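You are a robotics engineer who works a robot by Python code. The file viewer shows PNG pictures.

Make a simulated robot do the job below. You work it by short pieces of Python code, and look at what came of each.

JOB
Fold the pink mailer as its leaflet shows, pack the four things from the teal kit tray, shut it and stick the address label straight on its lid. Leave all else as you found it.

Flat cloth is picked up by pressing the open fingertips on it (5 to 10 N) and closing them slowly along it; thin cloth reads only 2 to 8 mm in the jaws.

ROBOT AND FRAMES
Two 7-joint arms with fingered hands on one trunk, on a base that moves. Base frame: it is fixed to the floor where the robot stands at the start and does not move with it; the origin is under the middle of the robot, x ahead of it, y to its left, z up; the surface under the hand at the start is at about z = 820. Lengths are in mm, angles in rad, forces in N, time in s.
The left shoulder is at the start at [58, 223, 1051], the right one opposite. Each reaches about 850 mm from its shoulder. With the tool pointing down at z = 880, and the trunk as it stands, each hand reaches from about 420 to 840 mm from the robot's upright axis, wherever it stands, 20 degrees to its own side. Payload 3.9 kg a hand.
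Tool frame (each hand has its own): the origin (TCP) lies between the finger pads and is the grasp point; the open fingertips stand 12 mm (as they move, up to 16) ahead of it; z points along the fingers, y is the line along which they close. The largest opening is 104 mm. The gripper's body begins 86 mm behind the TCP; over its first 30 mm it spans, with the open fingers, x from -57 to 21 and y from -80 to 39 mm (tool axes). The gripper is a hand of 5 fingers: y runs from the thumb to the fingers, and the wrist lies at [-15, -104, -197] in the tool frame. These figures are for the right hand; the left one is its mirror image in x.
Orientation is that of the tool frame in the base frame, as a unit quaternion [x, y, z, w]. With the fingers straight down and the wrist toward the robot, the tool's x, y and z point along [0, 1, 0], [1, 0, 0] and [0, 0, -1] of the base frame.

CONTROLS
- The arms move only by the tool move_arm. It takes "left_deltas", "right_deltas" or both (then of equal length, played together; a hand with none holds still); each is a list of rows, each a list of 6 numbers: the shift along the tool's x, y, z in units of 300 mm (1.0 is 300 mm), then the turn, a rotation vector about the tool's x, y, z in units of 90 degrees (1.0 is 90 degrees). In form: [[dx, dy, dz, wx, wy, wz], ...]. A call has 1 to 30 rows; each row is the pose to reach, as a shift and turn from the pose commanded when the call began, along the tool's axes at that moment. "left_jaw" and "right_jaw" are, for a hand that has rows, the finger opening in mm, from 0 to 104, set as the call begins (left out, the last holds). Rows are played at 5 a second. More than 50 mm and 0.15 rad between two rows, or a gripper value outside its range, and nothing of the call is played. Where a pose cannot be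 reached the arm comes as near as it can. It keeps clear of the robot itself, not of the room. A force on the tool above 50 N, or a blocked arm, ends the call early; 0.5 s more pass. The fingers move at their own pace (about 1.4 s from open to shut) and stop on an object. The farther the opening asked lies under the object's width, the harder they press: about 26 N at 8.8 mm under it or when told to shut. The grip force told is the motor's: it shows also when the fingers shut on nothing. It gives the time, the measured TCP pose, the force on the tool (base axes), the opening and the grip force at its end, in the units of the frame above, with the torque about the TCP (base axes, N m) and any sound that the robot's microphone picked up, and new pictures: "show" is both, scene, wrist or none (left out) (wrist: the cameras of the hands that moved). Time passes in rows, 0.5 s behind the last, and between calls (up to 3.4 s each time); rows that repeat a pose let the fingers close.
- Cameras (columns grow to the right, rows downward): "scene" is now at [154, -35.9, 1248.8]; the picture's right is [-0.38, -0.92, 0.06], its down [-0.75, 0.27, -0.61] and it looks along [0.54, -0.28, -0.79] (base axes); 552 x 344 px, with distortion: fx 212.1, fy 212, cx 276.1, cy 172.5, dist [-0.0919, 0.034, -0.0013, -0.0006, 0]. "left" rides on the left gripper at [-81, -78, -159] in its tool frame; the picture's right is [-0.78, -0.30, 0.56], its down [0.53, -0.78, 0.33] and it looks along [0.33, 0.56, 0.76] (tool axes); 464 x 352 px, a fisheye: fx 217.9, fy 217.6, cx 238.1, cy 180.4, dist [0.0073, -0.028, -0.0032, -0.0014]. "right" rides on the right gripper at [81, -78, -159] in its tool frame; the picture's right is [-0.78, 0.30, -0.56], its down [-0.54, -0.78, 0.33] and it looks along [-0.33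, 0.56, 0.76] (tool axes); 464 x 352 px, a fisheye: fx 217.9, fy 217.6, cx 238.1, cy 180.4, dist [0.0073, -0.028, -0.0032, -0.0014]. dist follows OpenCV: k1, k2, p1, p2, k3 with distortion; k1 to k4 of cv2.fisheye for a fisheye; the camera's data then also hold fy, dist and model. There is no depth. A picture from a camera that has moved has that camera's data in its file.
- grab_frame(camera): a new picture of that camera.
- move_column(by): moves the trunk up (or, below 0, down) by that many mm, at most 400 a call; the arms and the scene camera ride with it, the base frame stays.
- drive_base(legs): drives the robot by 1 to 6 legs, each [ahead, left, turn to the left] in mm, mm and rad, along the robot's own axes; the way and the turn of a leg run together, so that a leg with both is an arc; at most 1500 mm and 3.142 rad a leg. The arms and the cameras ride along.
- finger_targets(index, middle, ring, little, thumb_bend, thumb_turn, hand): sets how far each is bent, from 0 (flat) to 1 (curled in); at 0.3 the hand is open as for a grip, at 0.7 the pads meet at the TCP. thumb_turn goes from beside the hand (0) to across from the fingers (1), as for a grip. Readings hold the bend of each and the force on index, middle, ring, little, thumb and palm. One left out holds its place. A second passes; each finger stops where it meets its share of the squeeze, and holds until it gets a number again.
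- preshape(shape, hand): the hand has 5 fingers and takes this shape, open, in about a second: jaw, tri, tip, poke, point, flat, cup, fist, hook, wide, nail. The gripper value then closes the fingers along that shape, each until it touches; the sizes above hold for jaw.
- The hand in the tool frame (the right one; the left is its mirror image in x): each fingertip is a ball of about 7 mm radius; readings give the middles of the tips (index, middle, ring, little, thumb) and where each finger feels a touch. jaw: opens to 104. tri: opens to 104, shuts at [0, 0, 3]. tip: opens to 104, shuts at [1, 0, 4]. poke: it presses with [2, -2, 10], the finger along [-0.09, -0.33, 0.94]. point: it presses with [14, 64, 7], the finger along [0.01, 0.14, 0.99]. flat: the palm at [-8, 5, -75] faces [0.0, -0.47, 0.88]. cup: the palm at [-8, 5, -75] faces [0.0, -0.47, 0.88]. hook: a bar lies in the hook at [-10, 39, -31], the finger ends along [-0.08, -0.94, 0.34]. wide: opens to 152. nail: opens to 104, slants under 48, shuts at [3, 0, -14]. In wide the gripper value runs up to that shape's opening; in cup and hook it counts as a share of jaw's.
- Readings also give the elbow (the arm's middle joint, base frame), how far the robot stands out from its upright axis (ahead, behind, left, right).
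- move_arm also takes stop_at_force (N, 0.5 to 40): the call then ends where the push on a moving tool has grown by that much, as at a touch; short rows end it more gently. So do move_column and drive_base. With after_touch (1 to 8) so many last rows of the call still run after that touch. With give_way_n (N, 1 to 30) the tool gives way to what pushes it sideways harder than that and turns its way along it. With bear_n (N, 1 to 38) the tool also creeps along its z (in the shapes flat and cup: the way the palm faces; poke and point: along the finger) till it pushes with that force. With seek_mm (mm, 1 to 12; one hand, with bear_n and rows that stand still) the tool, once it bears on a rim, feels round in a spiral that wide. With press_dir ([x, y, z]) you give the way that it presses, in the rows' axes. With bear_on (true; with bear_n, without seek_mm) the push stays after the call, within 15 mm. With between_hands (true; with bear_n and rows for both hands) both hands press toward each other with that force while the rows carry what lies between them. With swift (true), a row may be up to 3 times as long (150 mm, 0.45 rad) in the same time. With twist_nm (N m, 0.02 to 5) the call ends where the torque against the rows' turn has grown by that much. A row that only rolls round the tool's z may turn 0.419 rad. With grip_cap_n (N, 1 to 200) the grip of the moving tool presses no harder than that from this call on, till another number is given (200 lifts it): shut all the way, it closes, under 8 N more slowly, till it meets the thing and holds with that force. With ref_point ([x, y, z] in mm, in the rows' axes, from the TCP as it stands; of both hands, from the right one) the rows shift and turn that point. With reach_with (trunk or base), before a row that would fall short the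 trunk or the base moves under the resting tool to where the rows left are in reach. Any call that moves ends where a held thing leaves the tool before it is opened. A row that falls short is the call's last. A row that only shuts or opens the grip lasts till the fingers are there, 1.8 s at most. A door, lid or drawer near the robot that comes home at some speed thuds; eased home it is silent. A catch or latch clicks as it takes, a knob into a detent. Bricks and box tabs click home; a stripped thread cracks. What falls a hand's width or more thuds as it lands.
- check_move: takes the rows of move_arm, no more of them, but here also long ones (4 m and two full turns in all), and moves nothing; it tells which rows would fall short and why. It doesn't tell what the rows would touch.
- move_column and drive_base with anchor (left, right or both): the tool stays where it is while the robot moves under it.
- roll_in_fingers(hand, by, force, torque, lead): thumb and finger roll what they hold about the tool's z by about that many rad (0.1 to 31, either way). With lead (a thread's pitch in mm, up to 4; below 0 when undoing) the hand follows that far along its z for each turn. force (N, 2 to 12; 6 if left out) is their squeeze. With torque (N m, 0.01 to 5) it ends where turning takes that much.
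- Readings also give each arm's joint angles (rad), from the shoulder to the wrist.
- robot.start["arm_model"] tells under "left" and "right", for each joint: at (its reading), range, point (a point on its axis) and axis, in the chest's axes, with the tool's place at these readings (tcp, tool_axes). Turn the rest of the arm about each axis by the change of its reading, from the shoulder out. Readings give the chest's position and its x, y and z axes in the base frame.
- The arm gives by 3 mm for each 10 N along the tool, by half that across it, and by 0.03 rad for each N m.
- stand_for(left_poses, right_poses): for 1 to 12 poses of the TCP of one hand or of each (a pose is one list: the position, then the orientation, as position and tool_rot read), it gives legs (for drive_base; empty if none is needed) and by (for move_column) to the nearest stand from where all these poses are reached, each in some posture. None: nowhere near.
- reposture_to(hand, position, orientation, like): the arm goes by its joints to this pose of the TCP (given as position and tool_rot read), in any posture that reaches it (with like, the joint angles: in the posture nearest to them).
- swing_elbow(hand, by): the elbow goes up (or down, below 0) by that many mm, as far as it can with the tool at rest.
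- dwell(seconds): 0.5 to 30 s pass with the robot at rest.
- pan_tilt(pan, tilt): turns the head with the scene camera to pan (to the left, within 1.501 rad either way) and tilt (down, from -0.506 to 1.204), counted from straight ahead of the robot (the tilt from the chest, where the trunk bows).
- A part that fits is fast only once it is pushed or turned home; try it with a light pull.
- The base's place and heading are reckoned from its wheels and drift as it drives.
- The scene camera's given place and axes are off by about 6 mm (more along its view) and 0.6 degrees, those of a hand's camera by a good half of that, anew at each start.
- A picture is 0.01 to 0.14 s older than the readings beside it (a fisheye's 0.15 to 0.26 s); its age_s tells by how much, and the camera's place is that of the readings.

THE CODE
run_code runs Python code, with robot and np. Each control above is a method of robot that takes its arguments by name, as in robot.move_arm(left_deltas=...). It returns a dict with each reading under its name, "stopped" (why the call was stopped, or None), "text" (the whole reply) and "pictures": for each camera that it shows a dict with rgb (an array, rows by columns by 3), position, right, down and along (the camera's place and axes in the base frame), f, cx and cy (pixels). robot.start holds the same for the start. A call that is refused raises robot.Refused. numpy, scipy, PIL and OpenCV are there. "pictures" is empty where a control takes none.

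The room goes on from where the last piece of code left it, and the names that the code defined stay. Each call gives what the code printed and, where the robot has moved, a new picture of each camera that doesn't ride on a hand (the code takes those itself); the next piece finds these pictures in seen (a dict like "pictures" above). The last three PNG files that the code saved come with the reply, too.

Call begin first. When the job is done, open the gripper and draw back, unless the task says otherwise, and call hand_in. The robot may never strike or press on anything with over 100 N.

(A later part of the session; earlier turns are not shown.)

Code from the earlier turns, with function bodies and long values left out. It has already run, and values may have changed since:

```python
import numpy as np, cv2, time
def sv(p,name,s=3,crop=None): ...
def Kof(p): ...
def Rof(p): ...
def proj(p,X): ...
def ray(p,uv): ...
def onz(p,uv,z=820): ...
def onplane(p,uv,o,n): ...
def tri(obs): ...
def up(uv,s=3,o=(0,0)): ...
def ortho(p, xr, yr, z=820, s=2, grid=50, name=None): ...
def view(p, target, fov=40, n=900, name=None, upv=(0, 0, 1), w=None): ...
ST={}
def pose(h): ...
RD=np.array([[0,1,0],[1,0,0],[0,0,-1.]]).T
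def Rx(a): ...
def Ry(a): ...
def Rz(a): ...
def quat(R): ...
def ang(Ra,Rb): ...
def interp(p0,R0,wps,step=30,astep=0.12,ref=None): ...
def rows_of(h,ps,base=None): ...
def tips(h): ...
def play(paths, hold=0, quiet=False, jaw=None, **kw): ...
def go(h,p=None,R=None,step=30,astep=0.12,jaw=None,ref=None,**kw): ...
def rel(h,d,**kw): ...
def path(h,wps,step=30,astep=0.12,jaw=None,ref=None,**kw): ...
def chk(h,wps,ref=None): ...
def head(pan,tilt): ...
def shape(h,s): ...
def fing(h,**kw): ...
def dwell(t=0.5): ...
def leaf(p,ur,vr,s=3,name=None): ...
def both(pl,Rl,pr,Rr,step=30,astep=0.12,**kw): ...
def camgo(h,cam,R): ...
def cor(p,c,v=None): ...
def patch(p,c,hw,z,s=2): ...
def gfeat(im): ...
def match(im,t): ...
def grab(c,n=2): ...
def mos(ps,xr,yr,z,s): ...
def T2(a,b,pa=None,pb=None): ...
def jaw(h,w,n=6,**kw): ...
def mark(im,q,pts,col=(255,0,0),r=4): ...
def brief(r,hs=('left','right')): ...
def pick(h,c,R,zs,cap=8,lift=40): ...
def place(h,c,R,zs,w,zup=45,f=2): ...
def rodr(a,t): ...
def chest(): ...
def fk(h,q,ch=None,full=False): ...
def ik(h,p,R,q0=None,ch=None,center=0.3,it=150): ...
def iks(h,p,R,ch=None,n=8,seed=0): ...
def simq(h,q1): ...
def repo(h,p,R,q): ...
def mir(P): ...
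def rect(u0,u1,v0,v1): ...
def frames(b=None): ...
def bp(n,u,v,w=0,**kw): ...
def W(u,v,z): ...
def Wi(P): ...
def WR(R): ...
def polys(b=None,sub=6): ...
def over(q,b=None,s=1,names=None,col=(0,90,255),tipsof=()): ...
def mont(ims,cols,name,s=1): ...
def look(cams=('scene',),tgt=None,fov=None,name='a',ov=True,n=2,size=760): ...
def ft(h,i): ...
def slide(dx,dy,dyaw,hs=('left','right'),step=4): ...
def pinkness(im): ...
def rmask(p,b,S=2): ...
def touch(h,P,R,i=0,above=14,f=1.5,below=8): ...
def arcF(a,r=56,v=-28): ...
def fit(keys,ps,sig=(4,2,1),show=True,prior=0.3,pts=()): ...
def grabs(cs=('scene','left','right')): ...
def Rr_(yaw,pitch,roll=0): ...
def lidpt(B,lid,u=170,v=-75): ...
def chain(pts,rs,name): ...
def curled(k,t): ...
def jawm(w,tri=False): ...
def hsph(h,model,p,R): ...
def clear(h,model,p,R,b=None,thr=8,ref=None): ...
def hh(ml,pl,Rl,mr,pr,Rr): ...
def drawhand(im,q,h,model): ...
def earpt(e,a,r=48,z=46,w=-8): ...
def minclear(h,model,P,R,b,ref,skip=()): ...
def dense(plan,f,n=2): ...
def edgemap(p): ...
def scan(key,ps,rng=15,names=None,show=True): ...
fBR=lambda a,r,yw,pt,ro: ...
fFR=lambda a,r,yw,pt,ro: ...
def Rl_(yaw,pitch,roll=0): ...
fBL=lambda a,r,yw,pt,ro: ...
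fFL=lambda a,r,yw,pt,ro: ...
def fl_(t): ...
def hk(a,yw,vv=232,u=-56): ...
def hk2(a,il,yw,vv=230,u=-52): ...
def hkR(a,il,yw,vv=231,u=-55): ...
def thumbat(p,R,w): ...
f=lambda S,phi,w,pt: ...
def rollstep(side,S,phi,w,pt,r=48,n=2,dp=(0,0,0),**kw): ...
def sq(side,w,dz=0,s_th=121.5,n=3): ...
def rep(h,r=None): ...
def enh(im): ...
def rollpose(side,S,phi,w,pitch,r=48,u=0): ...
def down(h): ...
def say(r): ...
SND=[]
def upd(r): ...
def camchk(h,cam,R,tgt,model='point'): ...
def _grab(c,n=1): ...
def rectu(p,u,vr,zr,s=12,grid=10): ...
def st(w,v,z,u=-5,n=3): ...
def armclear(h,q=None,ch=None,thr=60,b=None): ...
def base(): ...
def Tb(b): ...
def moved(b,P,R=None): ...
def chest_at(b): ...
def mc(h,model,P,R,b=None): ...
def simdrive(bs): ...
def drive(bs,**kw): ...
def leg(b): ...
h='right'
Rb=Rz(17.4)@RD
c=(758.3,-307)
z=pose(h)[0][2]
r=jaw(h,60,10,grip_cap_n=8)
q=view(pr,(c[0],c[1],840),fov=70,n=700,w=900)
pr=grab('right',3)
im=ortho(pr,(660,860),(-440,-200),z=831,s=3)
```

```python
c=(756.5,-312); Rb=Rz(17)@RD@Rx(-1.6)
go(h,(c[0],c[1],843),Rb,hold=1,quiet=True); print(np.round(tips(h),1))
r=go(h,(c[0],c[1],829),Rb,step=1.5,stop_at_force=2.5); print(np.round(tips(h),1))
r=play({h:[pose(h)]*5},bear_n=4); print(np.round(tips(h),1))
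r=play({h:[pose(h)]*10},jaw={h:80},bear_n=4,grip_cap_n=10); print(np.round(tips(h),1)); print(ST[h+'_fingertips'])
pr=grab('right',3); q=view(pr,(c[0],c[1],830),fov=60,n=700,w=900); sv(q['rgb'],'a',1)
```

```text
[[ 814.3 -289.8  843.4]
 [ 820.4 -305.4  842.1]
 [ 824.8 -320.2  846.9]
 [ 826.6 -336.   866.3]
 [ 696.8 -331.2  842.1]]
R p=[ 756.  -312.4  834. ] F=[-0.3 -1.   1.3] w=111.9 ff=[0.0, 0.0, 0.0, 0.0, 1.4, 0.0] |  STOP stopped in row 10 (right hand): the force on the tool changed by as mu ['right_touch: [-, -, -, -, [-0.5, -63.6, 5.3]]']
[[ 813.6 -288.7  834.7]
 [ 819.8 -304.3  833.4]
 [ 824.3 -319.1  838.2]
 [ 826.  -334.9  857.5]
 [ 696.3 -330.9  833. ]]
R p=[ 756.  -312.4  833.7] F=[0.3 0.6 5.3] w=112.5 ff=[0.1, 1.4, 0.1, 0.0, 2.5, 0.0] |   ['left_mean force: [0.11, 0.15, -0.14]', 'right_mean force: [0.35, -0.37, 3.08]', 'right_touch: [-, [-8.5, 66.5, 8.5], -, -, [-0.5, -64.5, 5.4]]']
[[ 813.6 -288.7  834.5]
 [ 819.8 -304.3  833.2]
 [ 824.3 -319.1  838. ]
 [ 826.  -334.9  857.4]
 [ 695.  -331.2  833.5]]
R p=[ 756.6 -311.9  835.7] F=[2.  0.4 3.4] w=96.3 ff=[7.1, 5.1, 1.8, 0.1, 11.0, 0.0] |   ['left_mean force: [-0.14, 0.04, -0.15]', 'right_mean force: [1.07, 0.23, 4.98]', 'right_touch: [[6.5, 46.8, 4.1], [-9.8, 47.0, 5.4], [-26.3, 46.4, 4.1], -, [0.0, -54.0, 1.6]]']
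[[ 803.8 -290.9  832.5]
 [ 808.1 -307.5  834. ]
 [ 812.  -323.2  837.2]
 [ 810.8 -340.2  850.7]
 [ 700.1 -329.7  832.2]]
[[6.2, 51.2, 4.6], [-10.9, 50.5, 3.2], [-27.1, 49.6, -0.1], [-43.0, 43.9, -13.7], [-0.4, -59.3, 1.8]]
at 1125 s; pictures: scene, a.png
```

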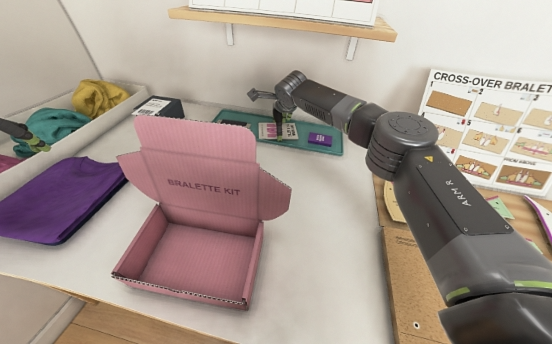

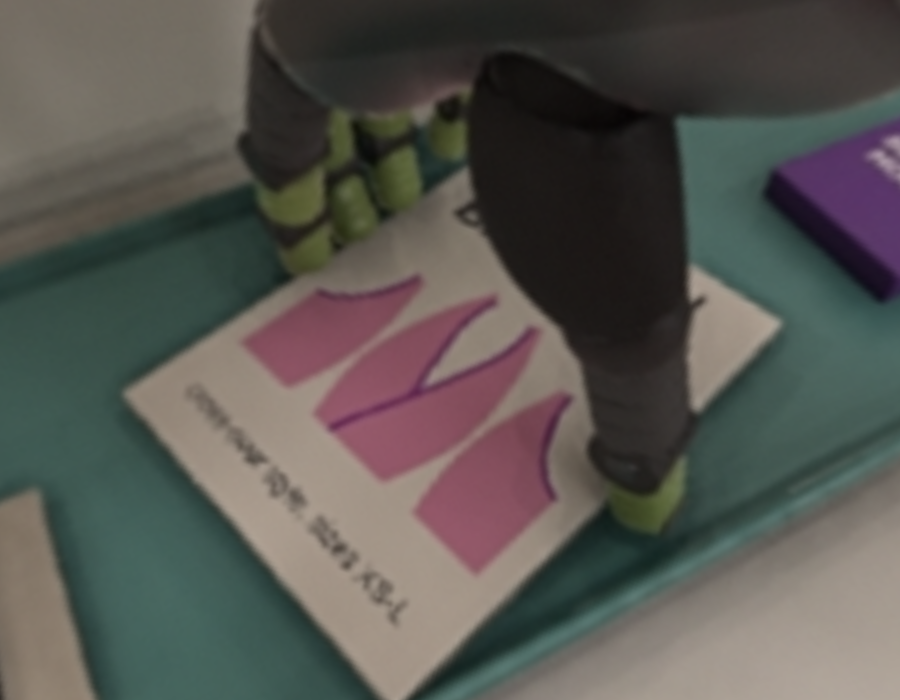

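```python
r=rel(h,(0,0,25),step=3,hold=2); print(ST[h+'_fingertips'])
pr=grab('right',3); q=view(pr,(c[0],c[1],850),fov=70,n=700,w=900); sv(q['rgb'],'a',1)
```

```text
R p=[ 755.  -312.7  858.7] F=[-0.3  0.9 -0.7] w=92.9 ff=[6.1, 3.6, 0.5, 0.0, 9.5, 0.1] |   ['left_mean force: [-0.44, 0.45, 0.39]', 'right_mean force: [-0.24, 0.01, -0.48]', 'right_touch: [[5.8, 46.3, 2.6], [-10.6, 44.5, 4.2], [-27.7, 45.3, 5.7], -, [-0.9, -53.4, 4.4]]']
[[6.7, 49.6, 2.9], [-11.4, 51.1, 4.1], [-26.9, 48.4, -0.1], [-43.0, 43.9, -13.7], [-0.8, -58.9, 1.8]]
at 1128 s; pictures: scene, a.png
```

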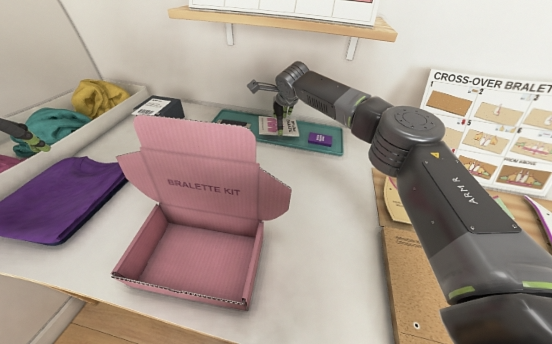

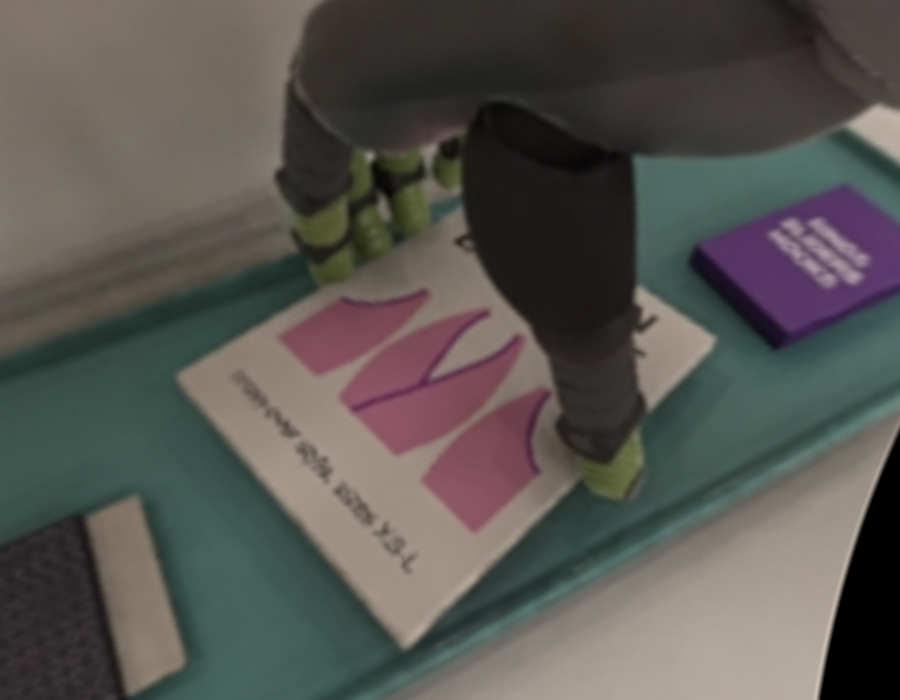

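```python
Pm=np.array([440,-545,868.]); Rm=Rz(12)@RD@Rx(-1.6)
print(mc(h,jawm(100),Pm,Rm), ik(h,Pm,Rm)[1:], ik(h,Pm,Rm,ch=chest_at((-290,-310,0)))[1:])
r=path(h,[((700,-370,868),Rb),((560,-500,868),Rb),(Pm,Rm)],step=18)
print(armclear(h),ST[h+'_fingertips'],ST[h+'_touch'])
b0=base()
for b in [(-150,-440,0.4),(-250,-400,0.25),(-290,-310,0)]:
    print(b,round(mc('left',jawm(104),*moved(b,*pose('left')))),np.round(moved(b,pose('left')[0])),armclear('left',None,chest_at(b))[0])
```

```text
55.23020493827144 (np.float64(15.731836002311224), np.float64(0.0)) (np.float64(0.00011173476826228682), np.float64(0.9436200197089324))
R p=[ 720.  -348.1  862.9] F=[-0.1 -0.3  0.2] w=83.3 ff=[0.0, 0.0, 0.2, 0.0, 0.0, 0.0] |  STOP stopped in row 5 (right hand): the held thing left the tool; the comma 
((181, 'fore/DR'), array([ 448., -647., 1072.]), array([ 616., -395., 1059.])) [[6.0, 46.6, 3.3], [-10.2, 46.8, 3.8], [-27.1, 46.9, -0.1], [-42.7, 48.0, -15.3], [-0.1, -50.4, 2.7]] [[5.8, 46.3, 2.6], [-10.6, 44.5, 4.2], [-27.7, 45.3, 5.7], None, [-0.9, -53.4, 4.4]]
(-150, -440, 0.4) 165 [234.  81. 985.] (278, 'fore/DL')
(-250, -400, 0.25) 145 [208.  58. 985.] (291, 'fore/DL')
(-290, -310, 0) 77 [267.  20. 985.] (242, 'fore/DL')
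at 1129 s; pictures: scene
```

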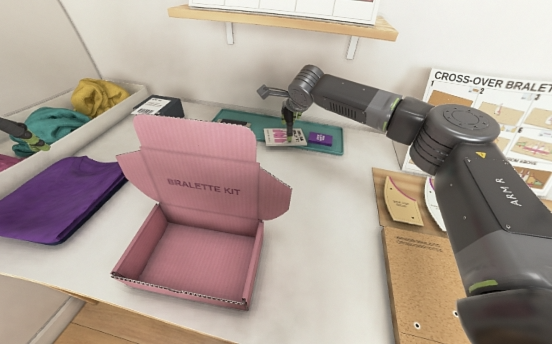

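```python
jaw(h,112,5,grip_cap_n=200)
go(h,(690,-400,878),Rb,quiet=True)
pr=grab('right',4); psn=grab('scene',4)
a=ortho(pr,(640,860),(-540,-200),z=831,s=3)
sv(a,'a',1); q=view(pr,(730,-340,825),fov=60,n=800,w=1100); sv(q['rgb'],'b',1)
print(SND)
```

```text
[(979.5, 'heard: click, click'), (1060.9, 'heard: click, click')]
at 1132 s; pictures: scene, a.png, b.png
```

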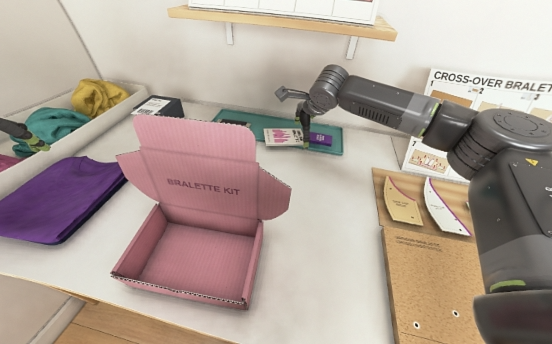

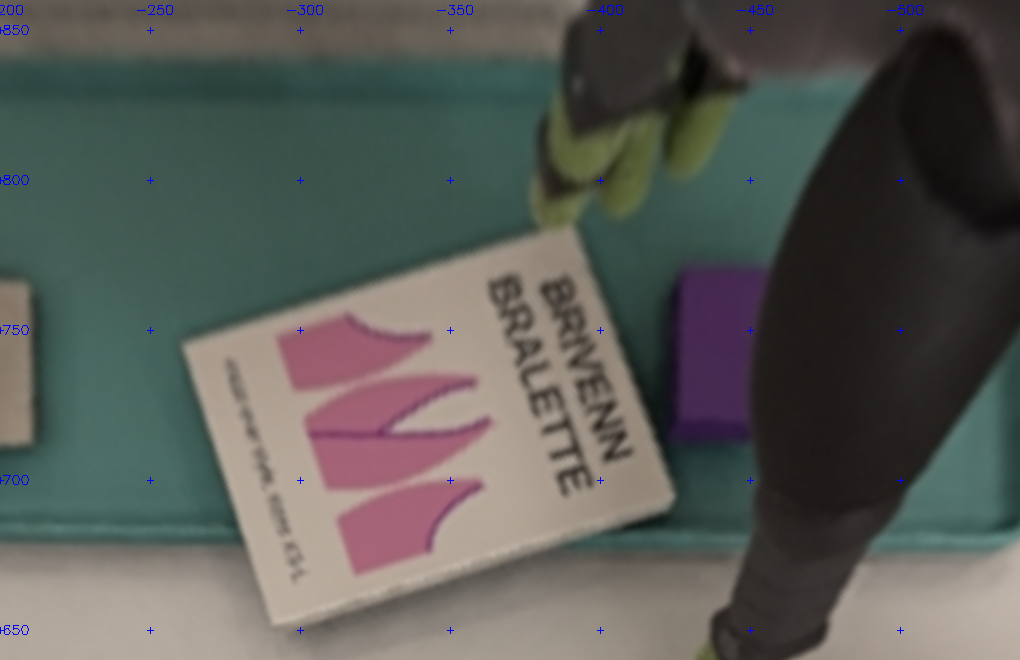

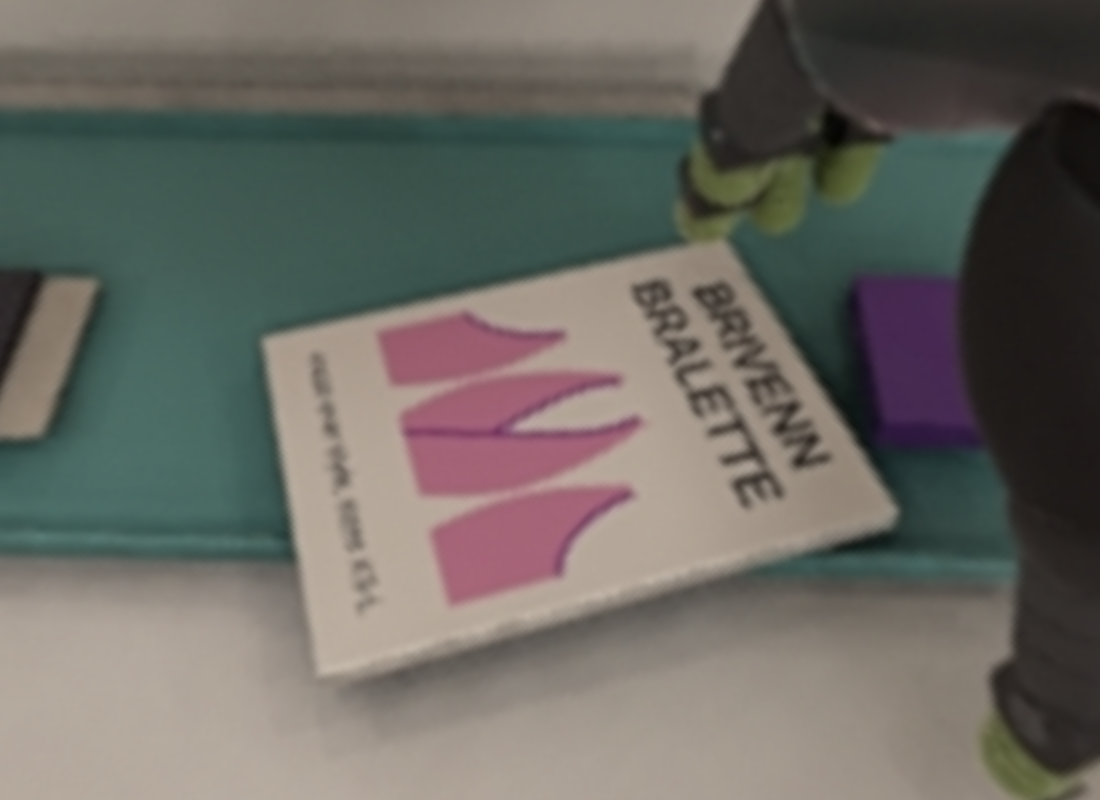

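```python
c=(718,-341); Rb=Rz(16.8)@RD@Rx(-3.6)
jaw(h,114,4)
go(h,(c[0],c[1],862),Rb,quiet=True); go(h,(c[0],c[1],850),Rb,hold=1,quiet=True); print(np.round(tips(h),1))
pr=grab('right',3); im=ortho(pr,(630,830),(-460,-220),z=834,s=3)
for t in tips(h): cv2.circle(im,(int((-220-t[1])*3),int((830-t[0])*3)),21,(255,255,0),1)
sv(im,'b',1)
r=go(h,(c[0],c[1],826),Rb,step=1.5,stop_at_force=2.5); print(np.round(tips(h),1))
pr=grab('right',3); q=view(pr,(c[0],c[1],830),fov=60,n=700,w=900); sv(q['rgb'],'a',1)
```

```text
[[ 777.3 -318.   853.3]
 [ 782.5 -334.2  852.5]
 [ 788.  -349.6  856.6]
 [ 788.5 -365.5  876.7]
 [ 656.6 -361.8  846. ]]
R p=[ 720.2 -340.   829.3] F=[0.5 0.3 1.7] w=113.4 ff=[0.0, 0.0, 0.0, 0.1, 1.3, 0.0] |  STOP stopped in row 16 (right hand): the force on the tool changed by as mu ['right_touch: [-, -, -, -, [0.2, -64.5, 5.8]]']
[[ 779.5 -316.6  833. ]
 [ 784.5 -332.8  832.1]
 [ 789.8 -348.3  836.2]
 [ 790.3 -364.3  856.2]
 [ 658.3 -359.2  826.2]]
at 1139 s; pictures: scene, b.png, a.png
```

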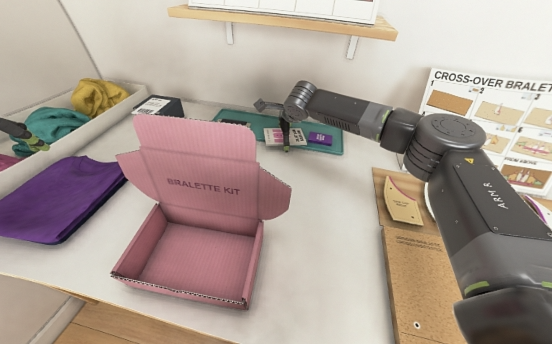

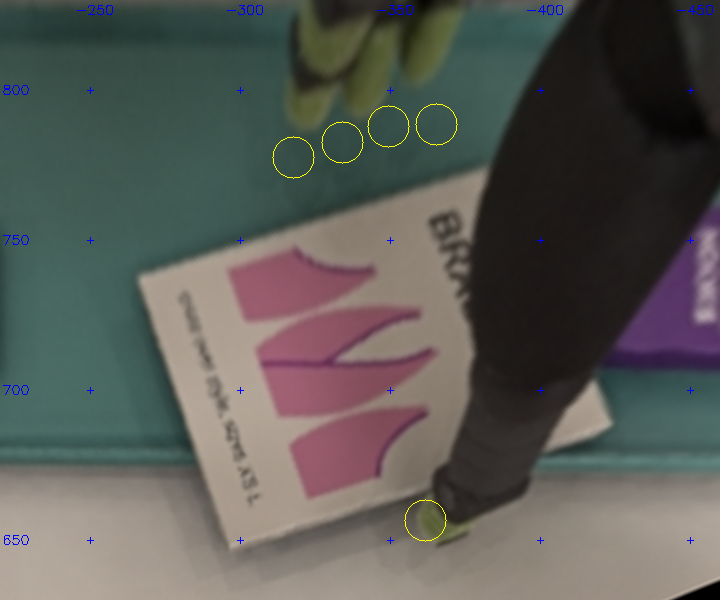

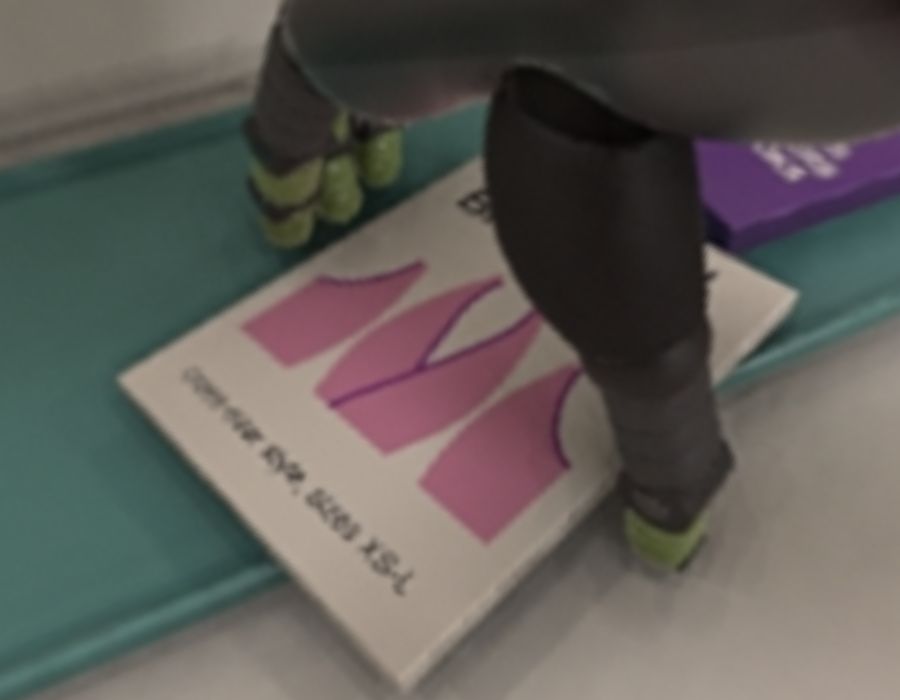

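```python
Rb=Rz(16.8)@RD@Rx(-2.4); p=pose(h)[0]
r=go(h,(717.5,-341,p[2]),Rb,hold=1)
r=play({h:[pose(h)]*4},bear_n=4); print(np.round(tips(h),1))
r=play({h:[pose(h)]*10},jaw={h:80},bear_n=4,grip_cap_n=10); print(np.round(tips(h),1)); print(ST[h+'_fingertips'])
r=rel(h,(0,0,15),step=3,hold=2); print(ST[h+'_fingertips'])
for i in range(3):
    r=dwell(2); print(ST[h+'_width'],ST[h+'_finger forces'],r.get(h+'_touch'))
pr=grab('right',3); q=view(pr,(c[0],c[1],840),fov=60,n=700,w=900); sv(q['rgb'],'a',1)
```

```text
R p=[ 716.3 -341.2  830.9] F=[ 0.9 -0.7  2.2] w=113.2 ff=[0.1, 1.9, 0.0, 0.1, 0.0, 0.1] |   ['right_touch: [-, [-8.9, 68.2, 9.1], -, -, -]']
R p=[ 716.5 -341.1  830.5] F=[-0.6 -0.3  4. ] w=113.2 ff=[0.0, 3.7, 0.1, 0.0, 0.4, 0.0] |   ['left_mean force: [0.1, -0.11, 0.02]', 'right_mean force: [0.18, -0.68, 2.68]', 'right_touch: [-, [-9.8, 67.8, 7.7], -, -, [-0.3, -64.3, 7.4]]']
[[ 775.9 -317.8  833.5]
 [ 782.3 -333.1  832.8]
 [ 786.2 -349.5  836.8]
 [ 786.8 -365.4  856.9]
 [ 654.5 -360.1  828. ]]
R p=[ 716.  -340.4  834.3] F=[ 0.2 -0.4  4.4] w=95.6 ff=[5.0, 8.7, 0.2, 0.0, 13.5, 0.0] |   ['left_mean force: [-0.05, -0.03, 0.1]', 'right_mean force: [1.0, 0.28, 5.27]', 'right_touch: [[5.8, 47.9, 2.4], [-12.0, 49.3, 2.6], -, -, [1.1, -50.4, -7.7]]']
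[[ 766.8 -319.5  833.1]
 [ 771.3 -336.7  834.4]
 [ 777.1 -351.8  835.7]
 [ 771.9 -369.   848.9]
 [ 659.5 -357.4  829.3]]
[[5.6, 54.5, 3.8], [-12.2, 54.0, 2.4], [-28.3, 55.4, 1.0], [-43.2, 46.1, -12.7], [-0.2, -59.2, 2.3]]
R p=[ 715.1 -341.6  847.1] F=[ 0.3  0.1 -1.2] w=95.5 ff=[4.2, 8.3, 0.1, 0.1, 12.4, 0.0] |   ['left_mean force: [-0.41, 0.22, 0.04]', 'right_mean force: [-0.01, -0.06, -0.92]', 'right_touch: [[5.7, 48.8, 3.4], [-12.6, 49.6, 3.7], -, -, [1.0, -50.0, -7.6]]']
[[5.7, 53.6, 4.6], [-12.0, 54.3, 4.2], [-28.3, 55.4, 1.0], [-43.2, 46.1, -12.7], [-0.2, -59.2, 2.3]]
96.7 [4.6, 7.9, 0.5, 0.0, 13.1, 0.0] [[5.8, 49.1, 4.9], [-11.5, 49.4, 4.1], [-27.3, 49.1, 3.5], None, [0.6, -49.9, -8.4]]
89.5 [0.0, 0.0, 0.0, 0.0, 0.2, 0.0] None
81.3 [0.0, 0.0, 0.0, 0.0, 0.1, 0.1] None
at 1151 s; pictures: scene, a.png
```

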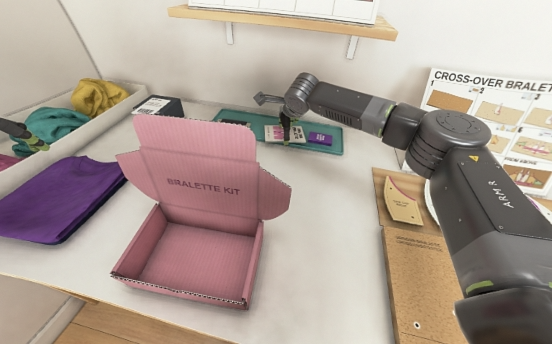

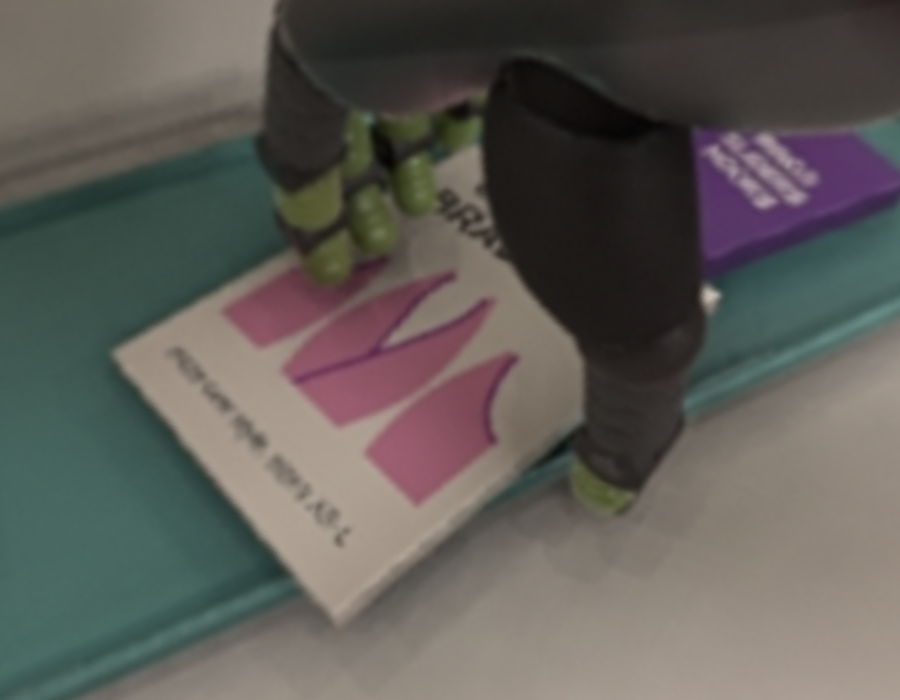

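```python
jaw(h,114,5,grip_cap_n=200)
Rb=Rz(16.8)@RD@Rx(-2.4)
go(h,(690,-420,878),Rb,quiet=True)
pr=grab('right',4)
a=ortho(pr,(640,860),(-540,-200),z=835,s=3)
sv(a,'a',1); q=view(pr,(730,-340,825),fov=60,n=800,w=1100); sv(q['rgb'],'b',1)
```

```text
at 1154 s; pictures: scene, a.png, b.png
```

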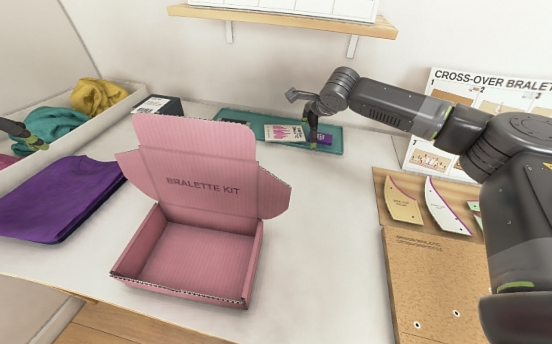

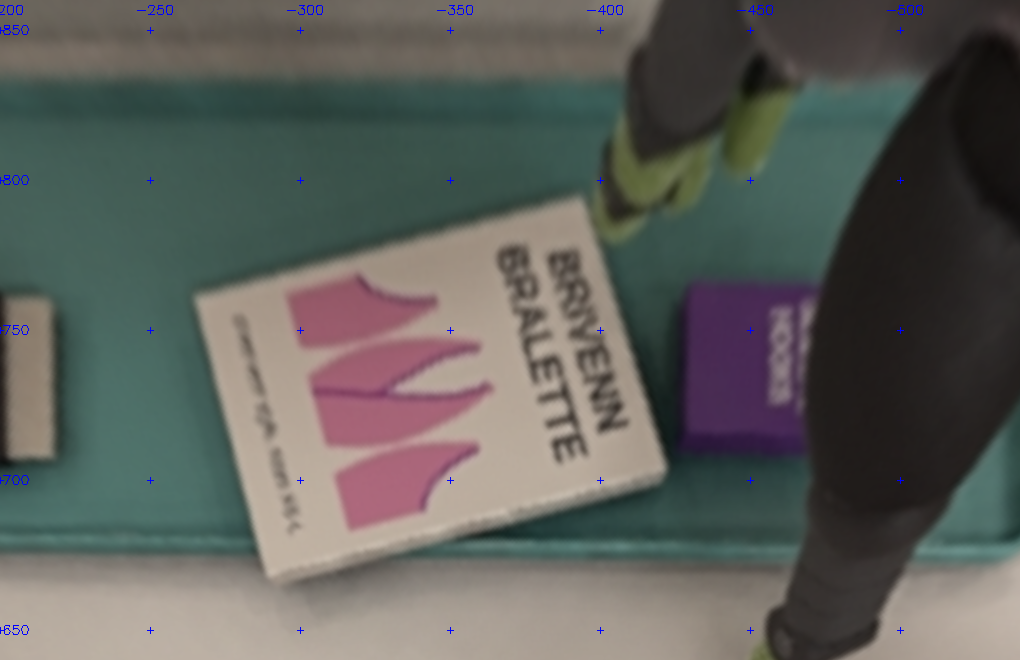

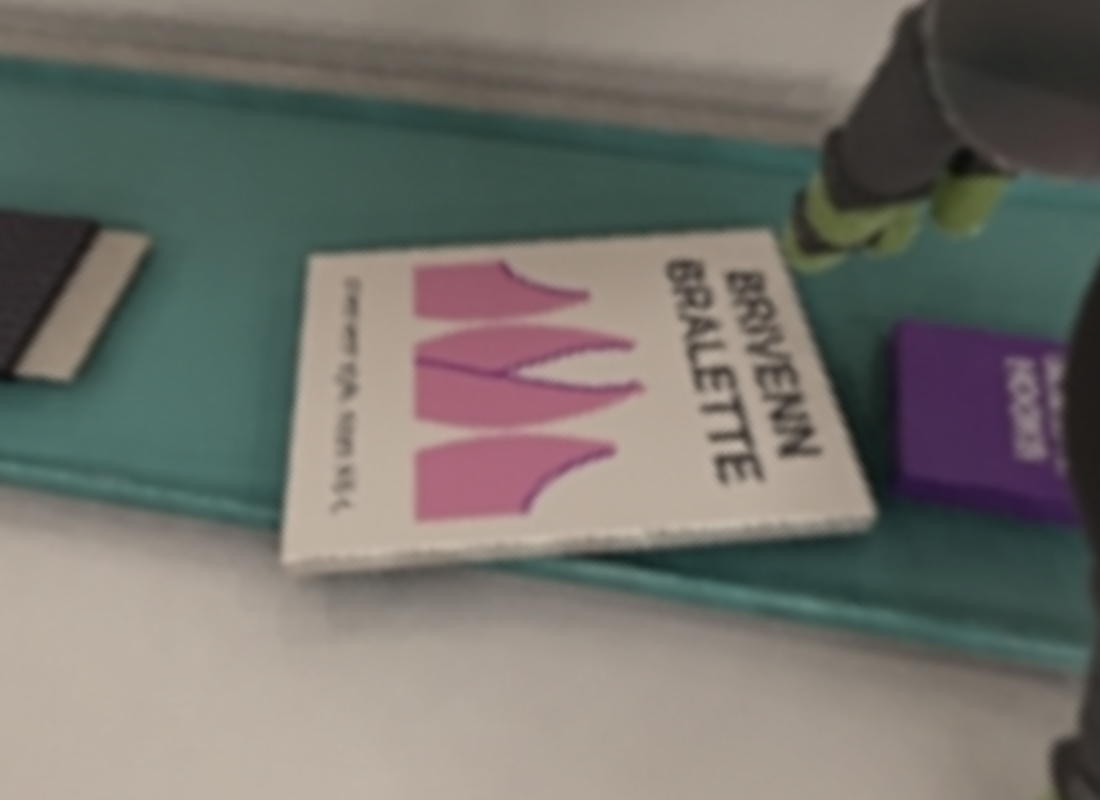

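```python
c=np.array([732,-340.]); Rb=Rz(15)@RD@Rx(4); d=np.array([np.cos(np.radians(15)),np.sin(np.radians(15)),0])
fr=np.array([-3,63.5,1.])
e=np.r_[c,0]+d*(51+7+6)
go(h,e+[0,0,862],Rb,ref=fr,quiet=True); go(h,e+[0,0,845],Rb,ref=fr,hold=1,quiet=True); print(np.round(tips(h),1))
r=go(h,e+[0,0,828],Rb,ref=fr,step=1.5,stop_at_force=2); t=tips(h); print(np.round(t,1))
z=t[1,2]+1.5
r=go(h,e+[0,0,z],Rb,ref=fr,quiet=True)
r=go(h,e-d*75+[0,0,z],Rb,ref=fr,step=5,stop_at_force=3); print(np.round(tips(h),1))
pr=grab('right',3); q=view(pr,pose(h)[0],fov=70,n=700,w=900); sv(q['rgb'],'a',1)
```

```text
[[ 789.2 -313.7  846.8]
 [ 796.7 -329.9  846.8]
 [ 802.3 -344.9  850.2]
 [ 804.9 -360.4  871.1]
 [ 669.1 -351.8  857.9]]
R p=[ 730.2 -337.3  839.2] F=[-0.9  0.3  1.2] w=111.2 ff=[0.1, 1.7, 0.1, 0.1, 0.0, 0.0] |  STOP stopped in row 13 (right hand): the force on the tool changed by as mu ['right_touch: [-, [-8.8, 67.4, 8.1], -, -, -]']
[[ 787.5 -315.6  834.1]
 [ 794.6 -331.4  832.6]
 [ 800.8 -346.8  837.3]
 [ 803.4 -362.5  858. ]
 [ 667.5 -354.1  844.6]]
R p=[ 659.4 -357.4  837.7] F=[ 0.2 -0.9  0.5] w=116.8 ff=[0.0, 0.0, 0.1, 0.0, 0.1, 0.0] |   
[[ 721.4 -333.3  835.1]
 [ 723.9 -351.3  832. ]
 [ 729.3 -367.3  836.6]
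 [ 732.6 -382.7  856.2]
 [ 596.7 -374.2  843.4]]
at 1163 s; pictures: scene, a.png
```

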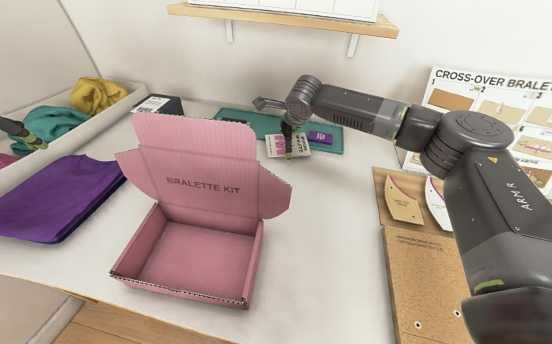

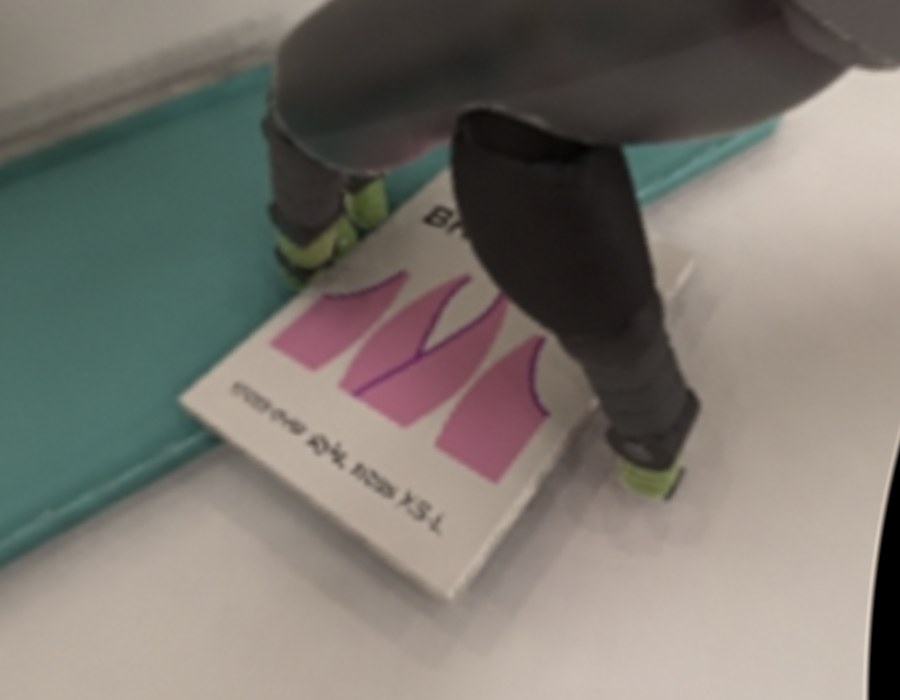

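```python
e1=e-d*75
go(h,e1+[0,0,839],Rb,ref=fr,step=2,quiet=True)
r=go(h,e1-d*35+[0,0,838],Rb,ref=fr,step=4,stop_at_force=3); print(np.round(tips(h),1))
r=go(h,e1-d*62+[0,0,837],Rb,ref=fr,step=4,stop_at_force=3); print(np.round(tips(h),1))
pr=grab('right',3); q=view(pr,pose(h)[0],fov=70,n=700,w=900); sv(q['rgb'],'a',1)
im=ortho(pr,(520,760),(-500,-240),z=829,s=3)
for t in tips(h): cv2.circle(im,(int((-240-t[1])*3),int((760-t[0])*3)),21,(255,255,0),1)
sv(im,'b',1)
```

```text
R p=[ 626.1 -366.4  844.2] F=[-0.3  0.7  0.8] w=115.0 ff=[0.2, 0.0, 0.1, 0.0, 0.0, 0.0] |   
[[ 686.6 -344.4  839.7]
 [ 690.6 -360.1  838.8]
 [ 696.  -376.1  843.3]
 [ 699.3 -391.5  862.9]
 [ 563.5 -383.4  849.6]]
R p=[ 605.7 -370.5  843.7] F=[1.7 1.7 1.8] w=114.0 ff=[0.0, 4.1, 0.0, 0.0, 0.0, 0.0] |  STOP stopped in row 7 (right hand): the force on the tool changed by as muc ['right_touch: [-, [-9.4, 64.1, 8.4], -, -, -]']
[[ 666.2 -348.5  839.5]
 [ 668.7 -365.8  837.8]
 [ 675.6 -380.2  843.2]
 [ 678.8 -395.6  862.9]
 [ 543.  -387.4  848.8]]
at 1169 s; pictures: scene, a.png, b.png
```

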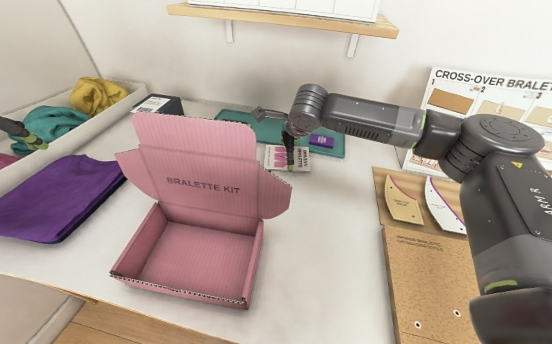

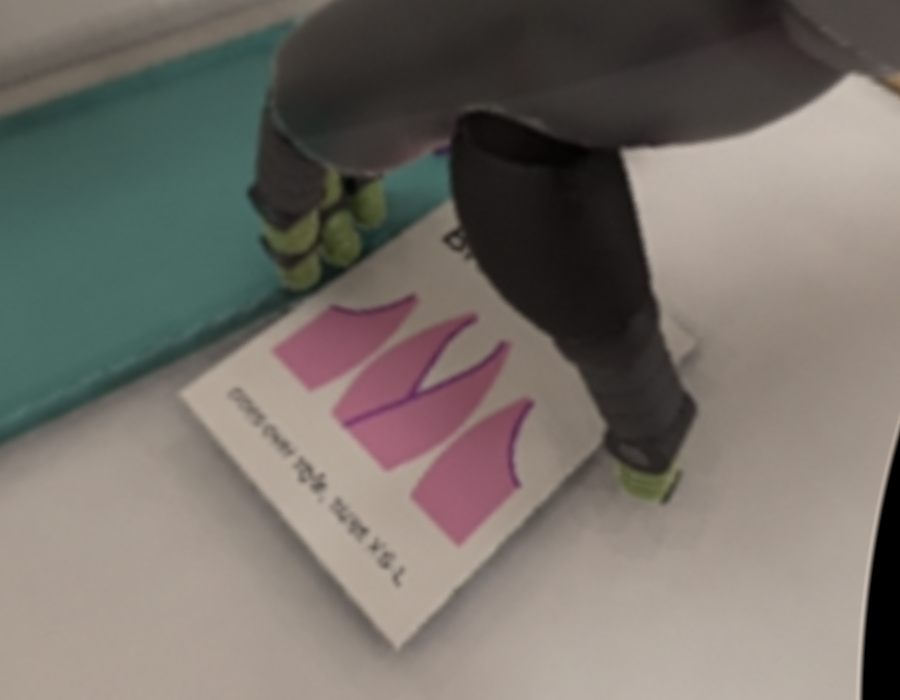

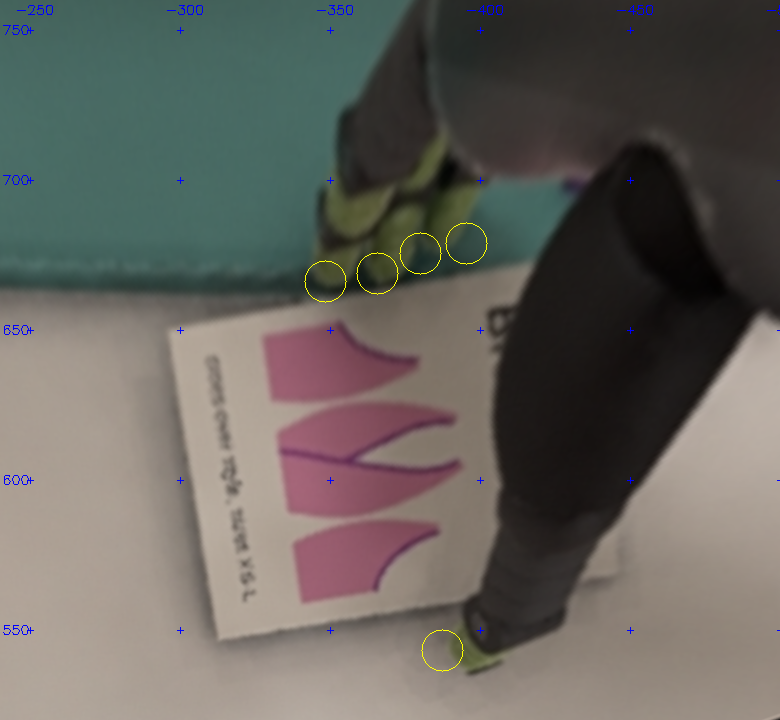

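```python
rel(h,(2,0,6),step=3,quiet=True); go(h,(620,-440,885),Rz(15)@RD,quiet=True)
pr=grab('right',4); psn=grab('scene',4)
a=ortho(pr,(520,880),(-600,-40),z=830,s=2); b=ortho(psn,(520,880),(-600,-40),z=830,s=2)
mont([a,b],1,'a')
```

```text
at 1171 s; pictures: scene, a.png
```

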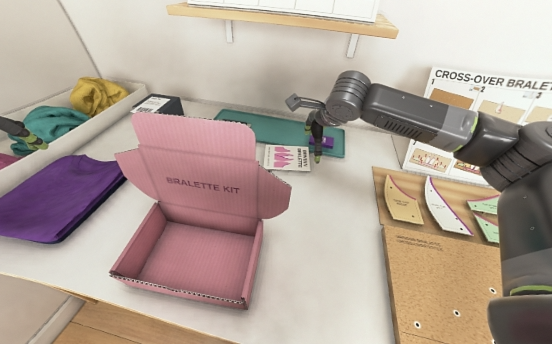

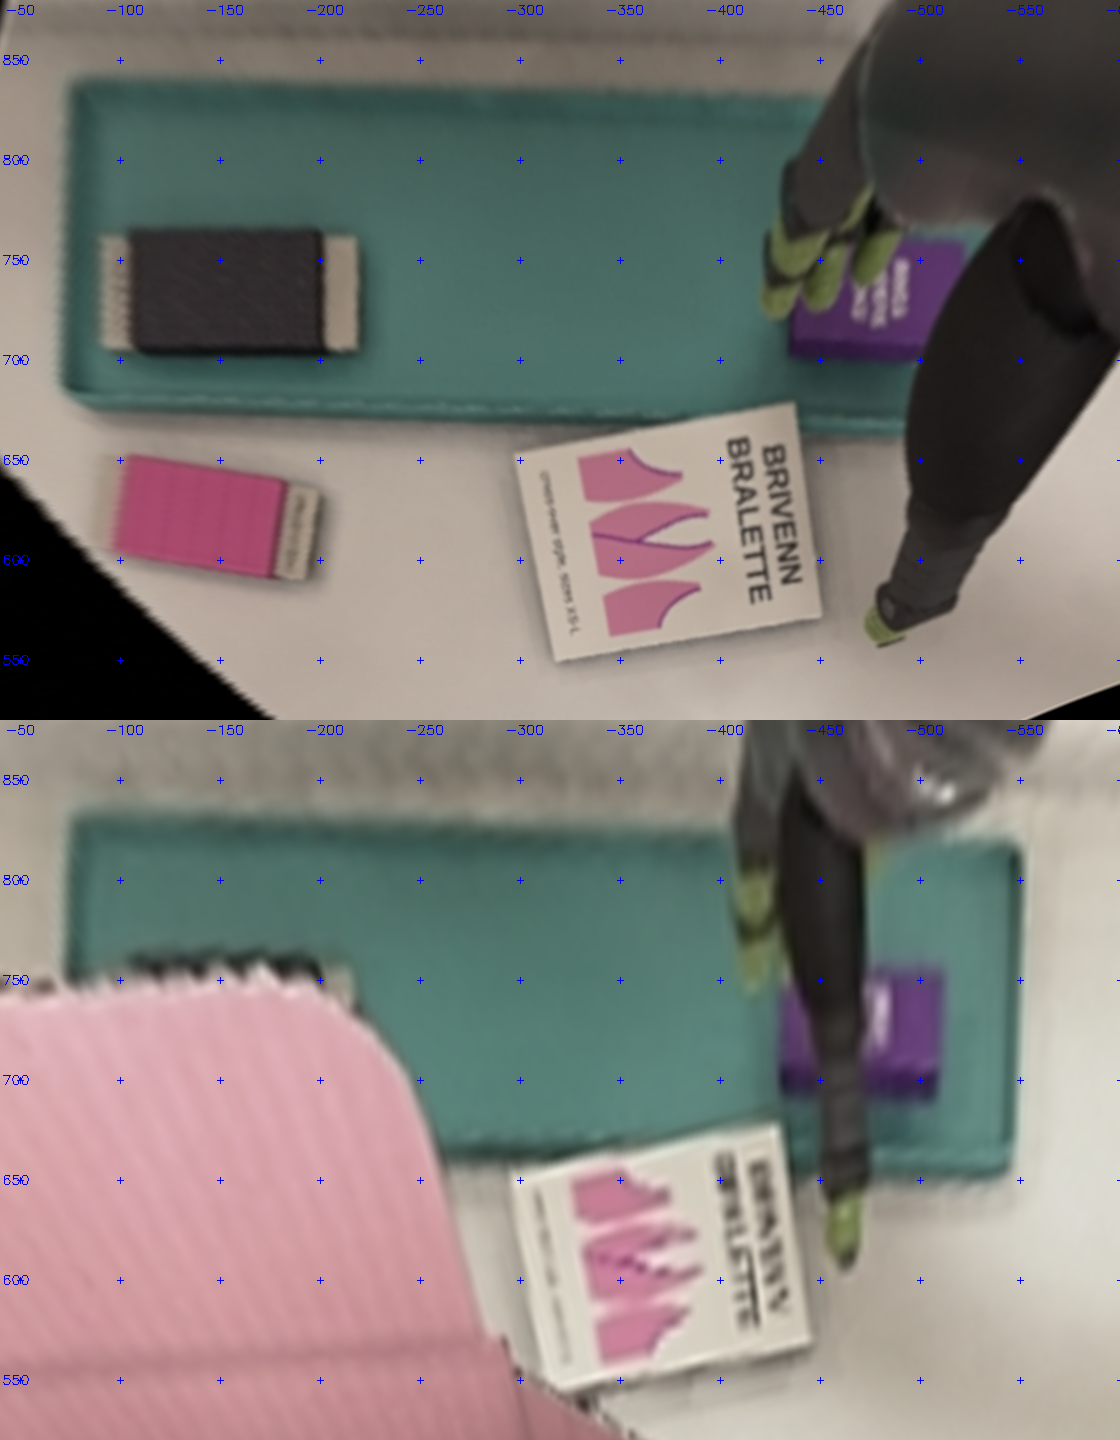

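```python
go(h,(590,-500,880),RD,jaw=60,hold=3,quiet=True)
ft_=np.array(ST[h+'_fingertips']); fr=(ft_[0]+ft_[1])/2; print(ft_)
go(h,(638,-485,845),RD,ref=fr,quiet=True); go(h,(640,-485,829.5),RD,ref=fr,step=3,hold=1,quiet=True)
r=go(h,(671,-485,829.5),RD,ref=fr,step=2,stop_at_force=6); print(np.round(tips(h),1))
rel(h,(-12,0,0),step=6,quiet=True); go(h,(600,-450,885),Rz(15)@RD,jaw=114,hold=2,quiet=True)
pr=grab('right',4); psn=grab('scene',4)
a=ortho(pr,(520,880),(-600,-40),z=829,s=2); b=ortho(psn,(520,880),(-600,-40),z=829,s=2)
mont([a,b],1,'a')
```

```text
[[  5.9  34.7   4.2]
 [-10.3  36.1   3.1]
 [-26.4  38.7   0. ]
 [-41.9  38.9 -10.9]
 [  0.6 -35.1   4.1]]
R p=[ 635.7 -483.1  833.9] F=[-1.6 -0.3  1.5] w=61.5 ff=[0.1, 1.4, 0.0, 0.0, 0.0, 0.1] |   ['right_touch: [-, [-12.3, 48.9, 1.8], -, -, -]']
[[ 672.2 -477.3  830. ]
 [ 673.4 -495.5  830.2]
 [ 674.4 -509.5  834.1]
 [ 672.2 -524.6  845.3]
 [ 597.7 -483.2  831.1]]
at 1181 s; pictures: scene, a.png
```

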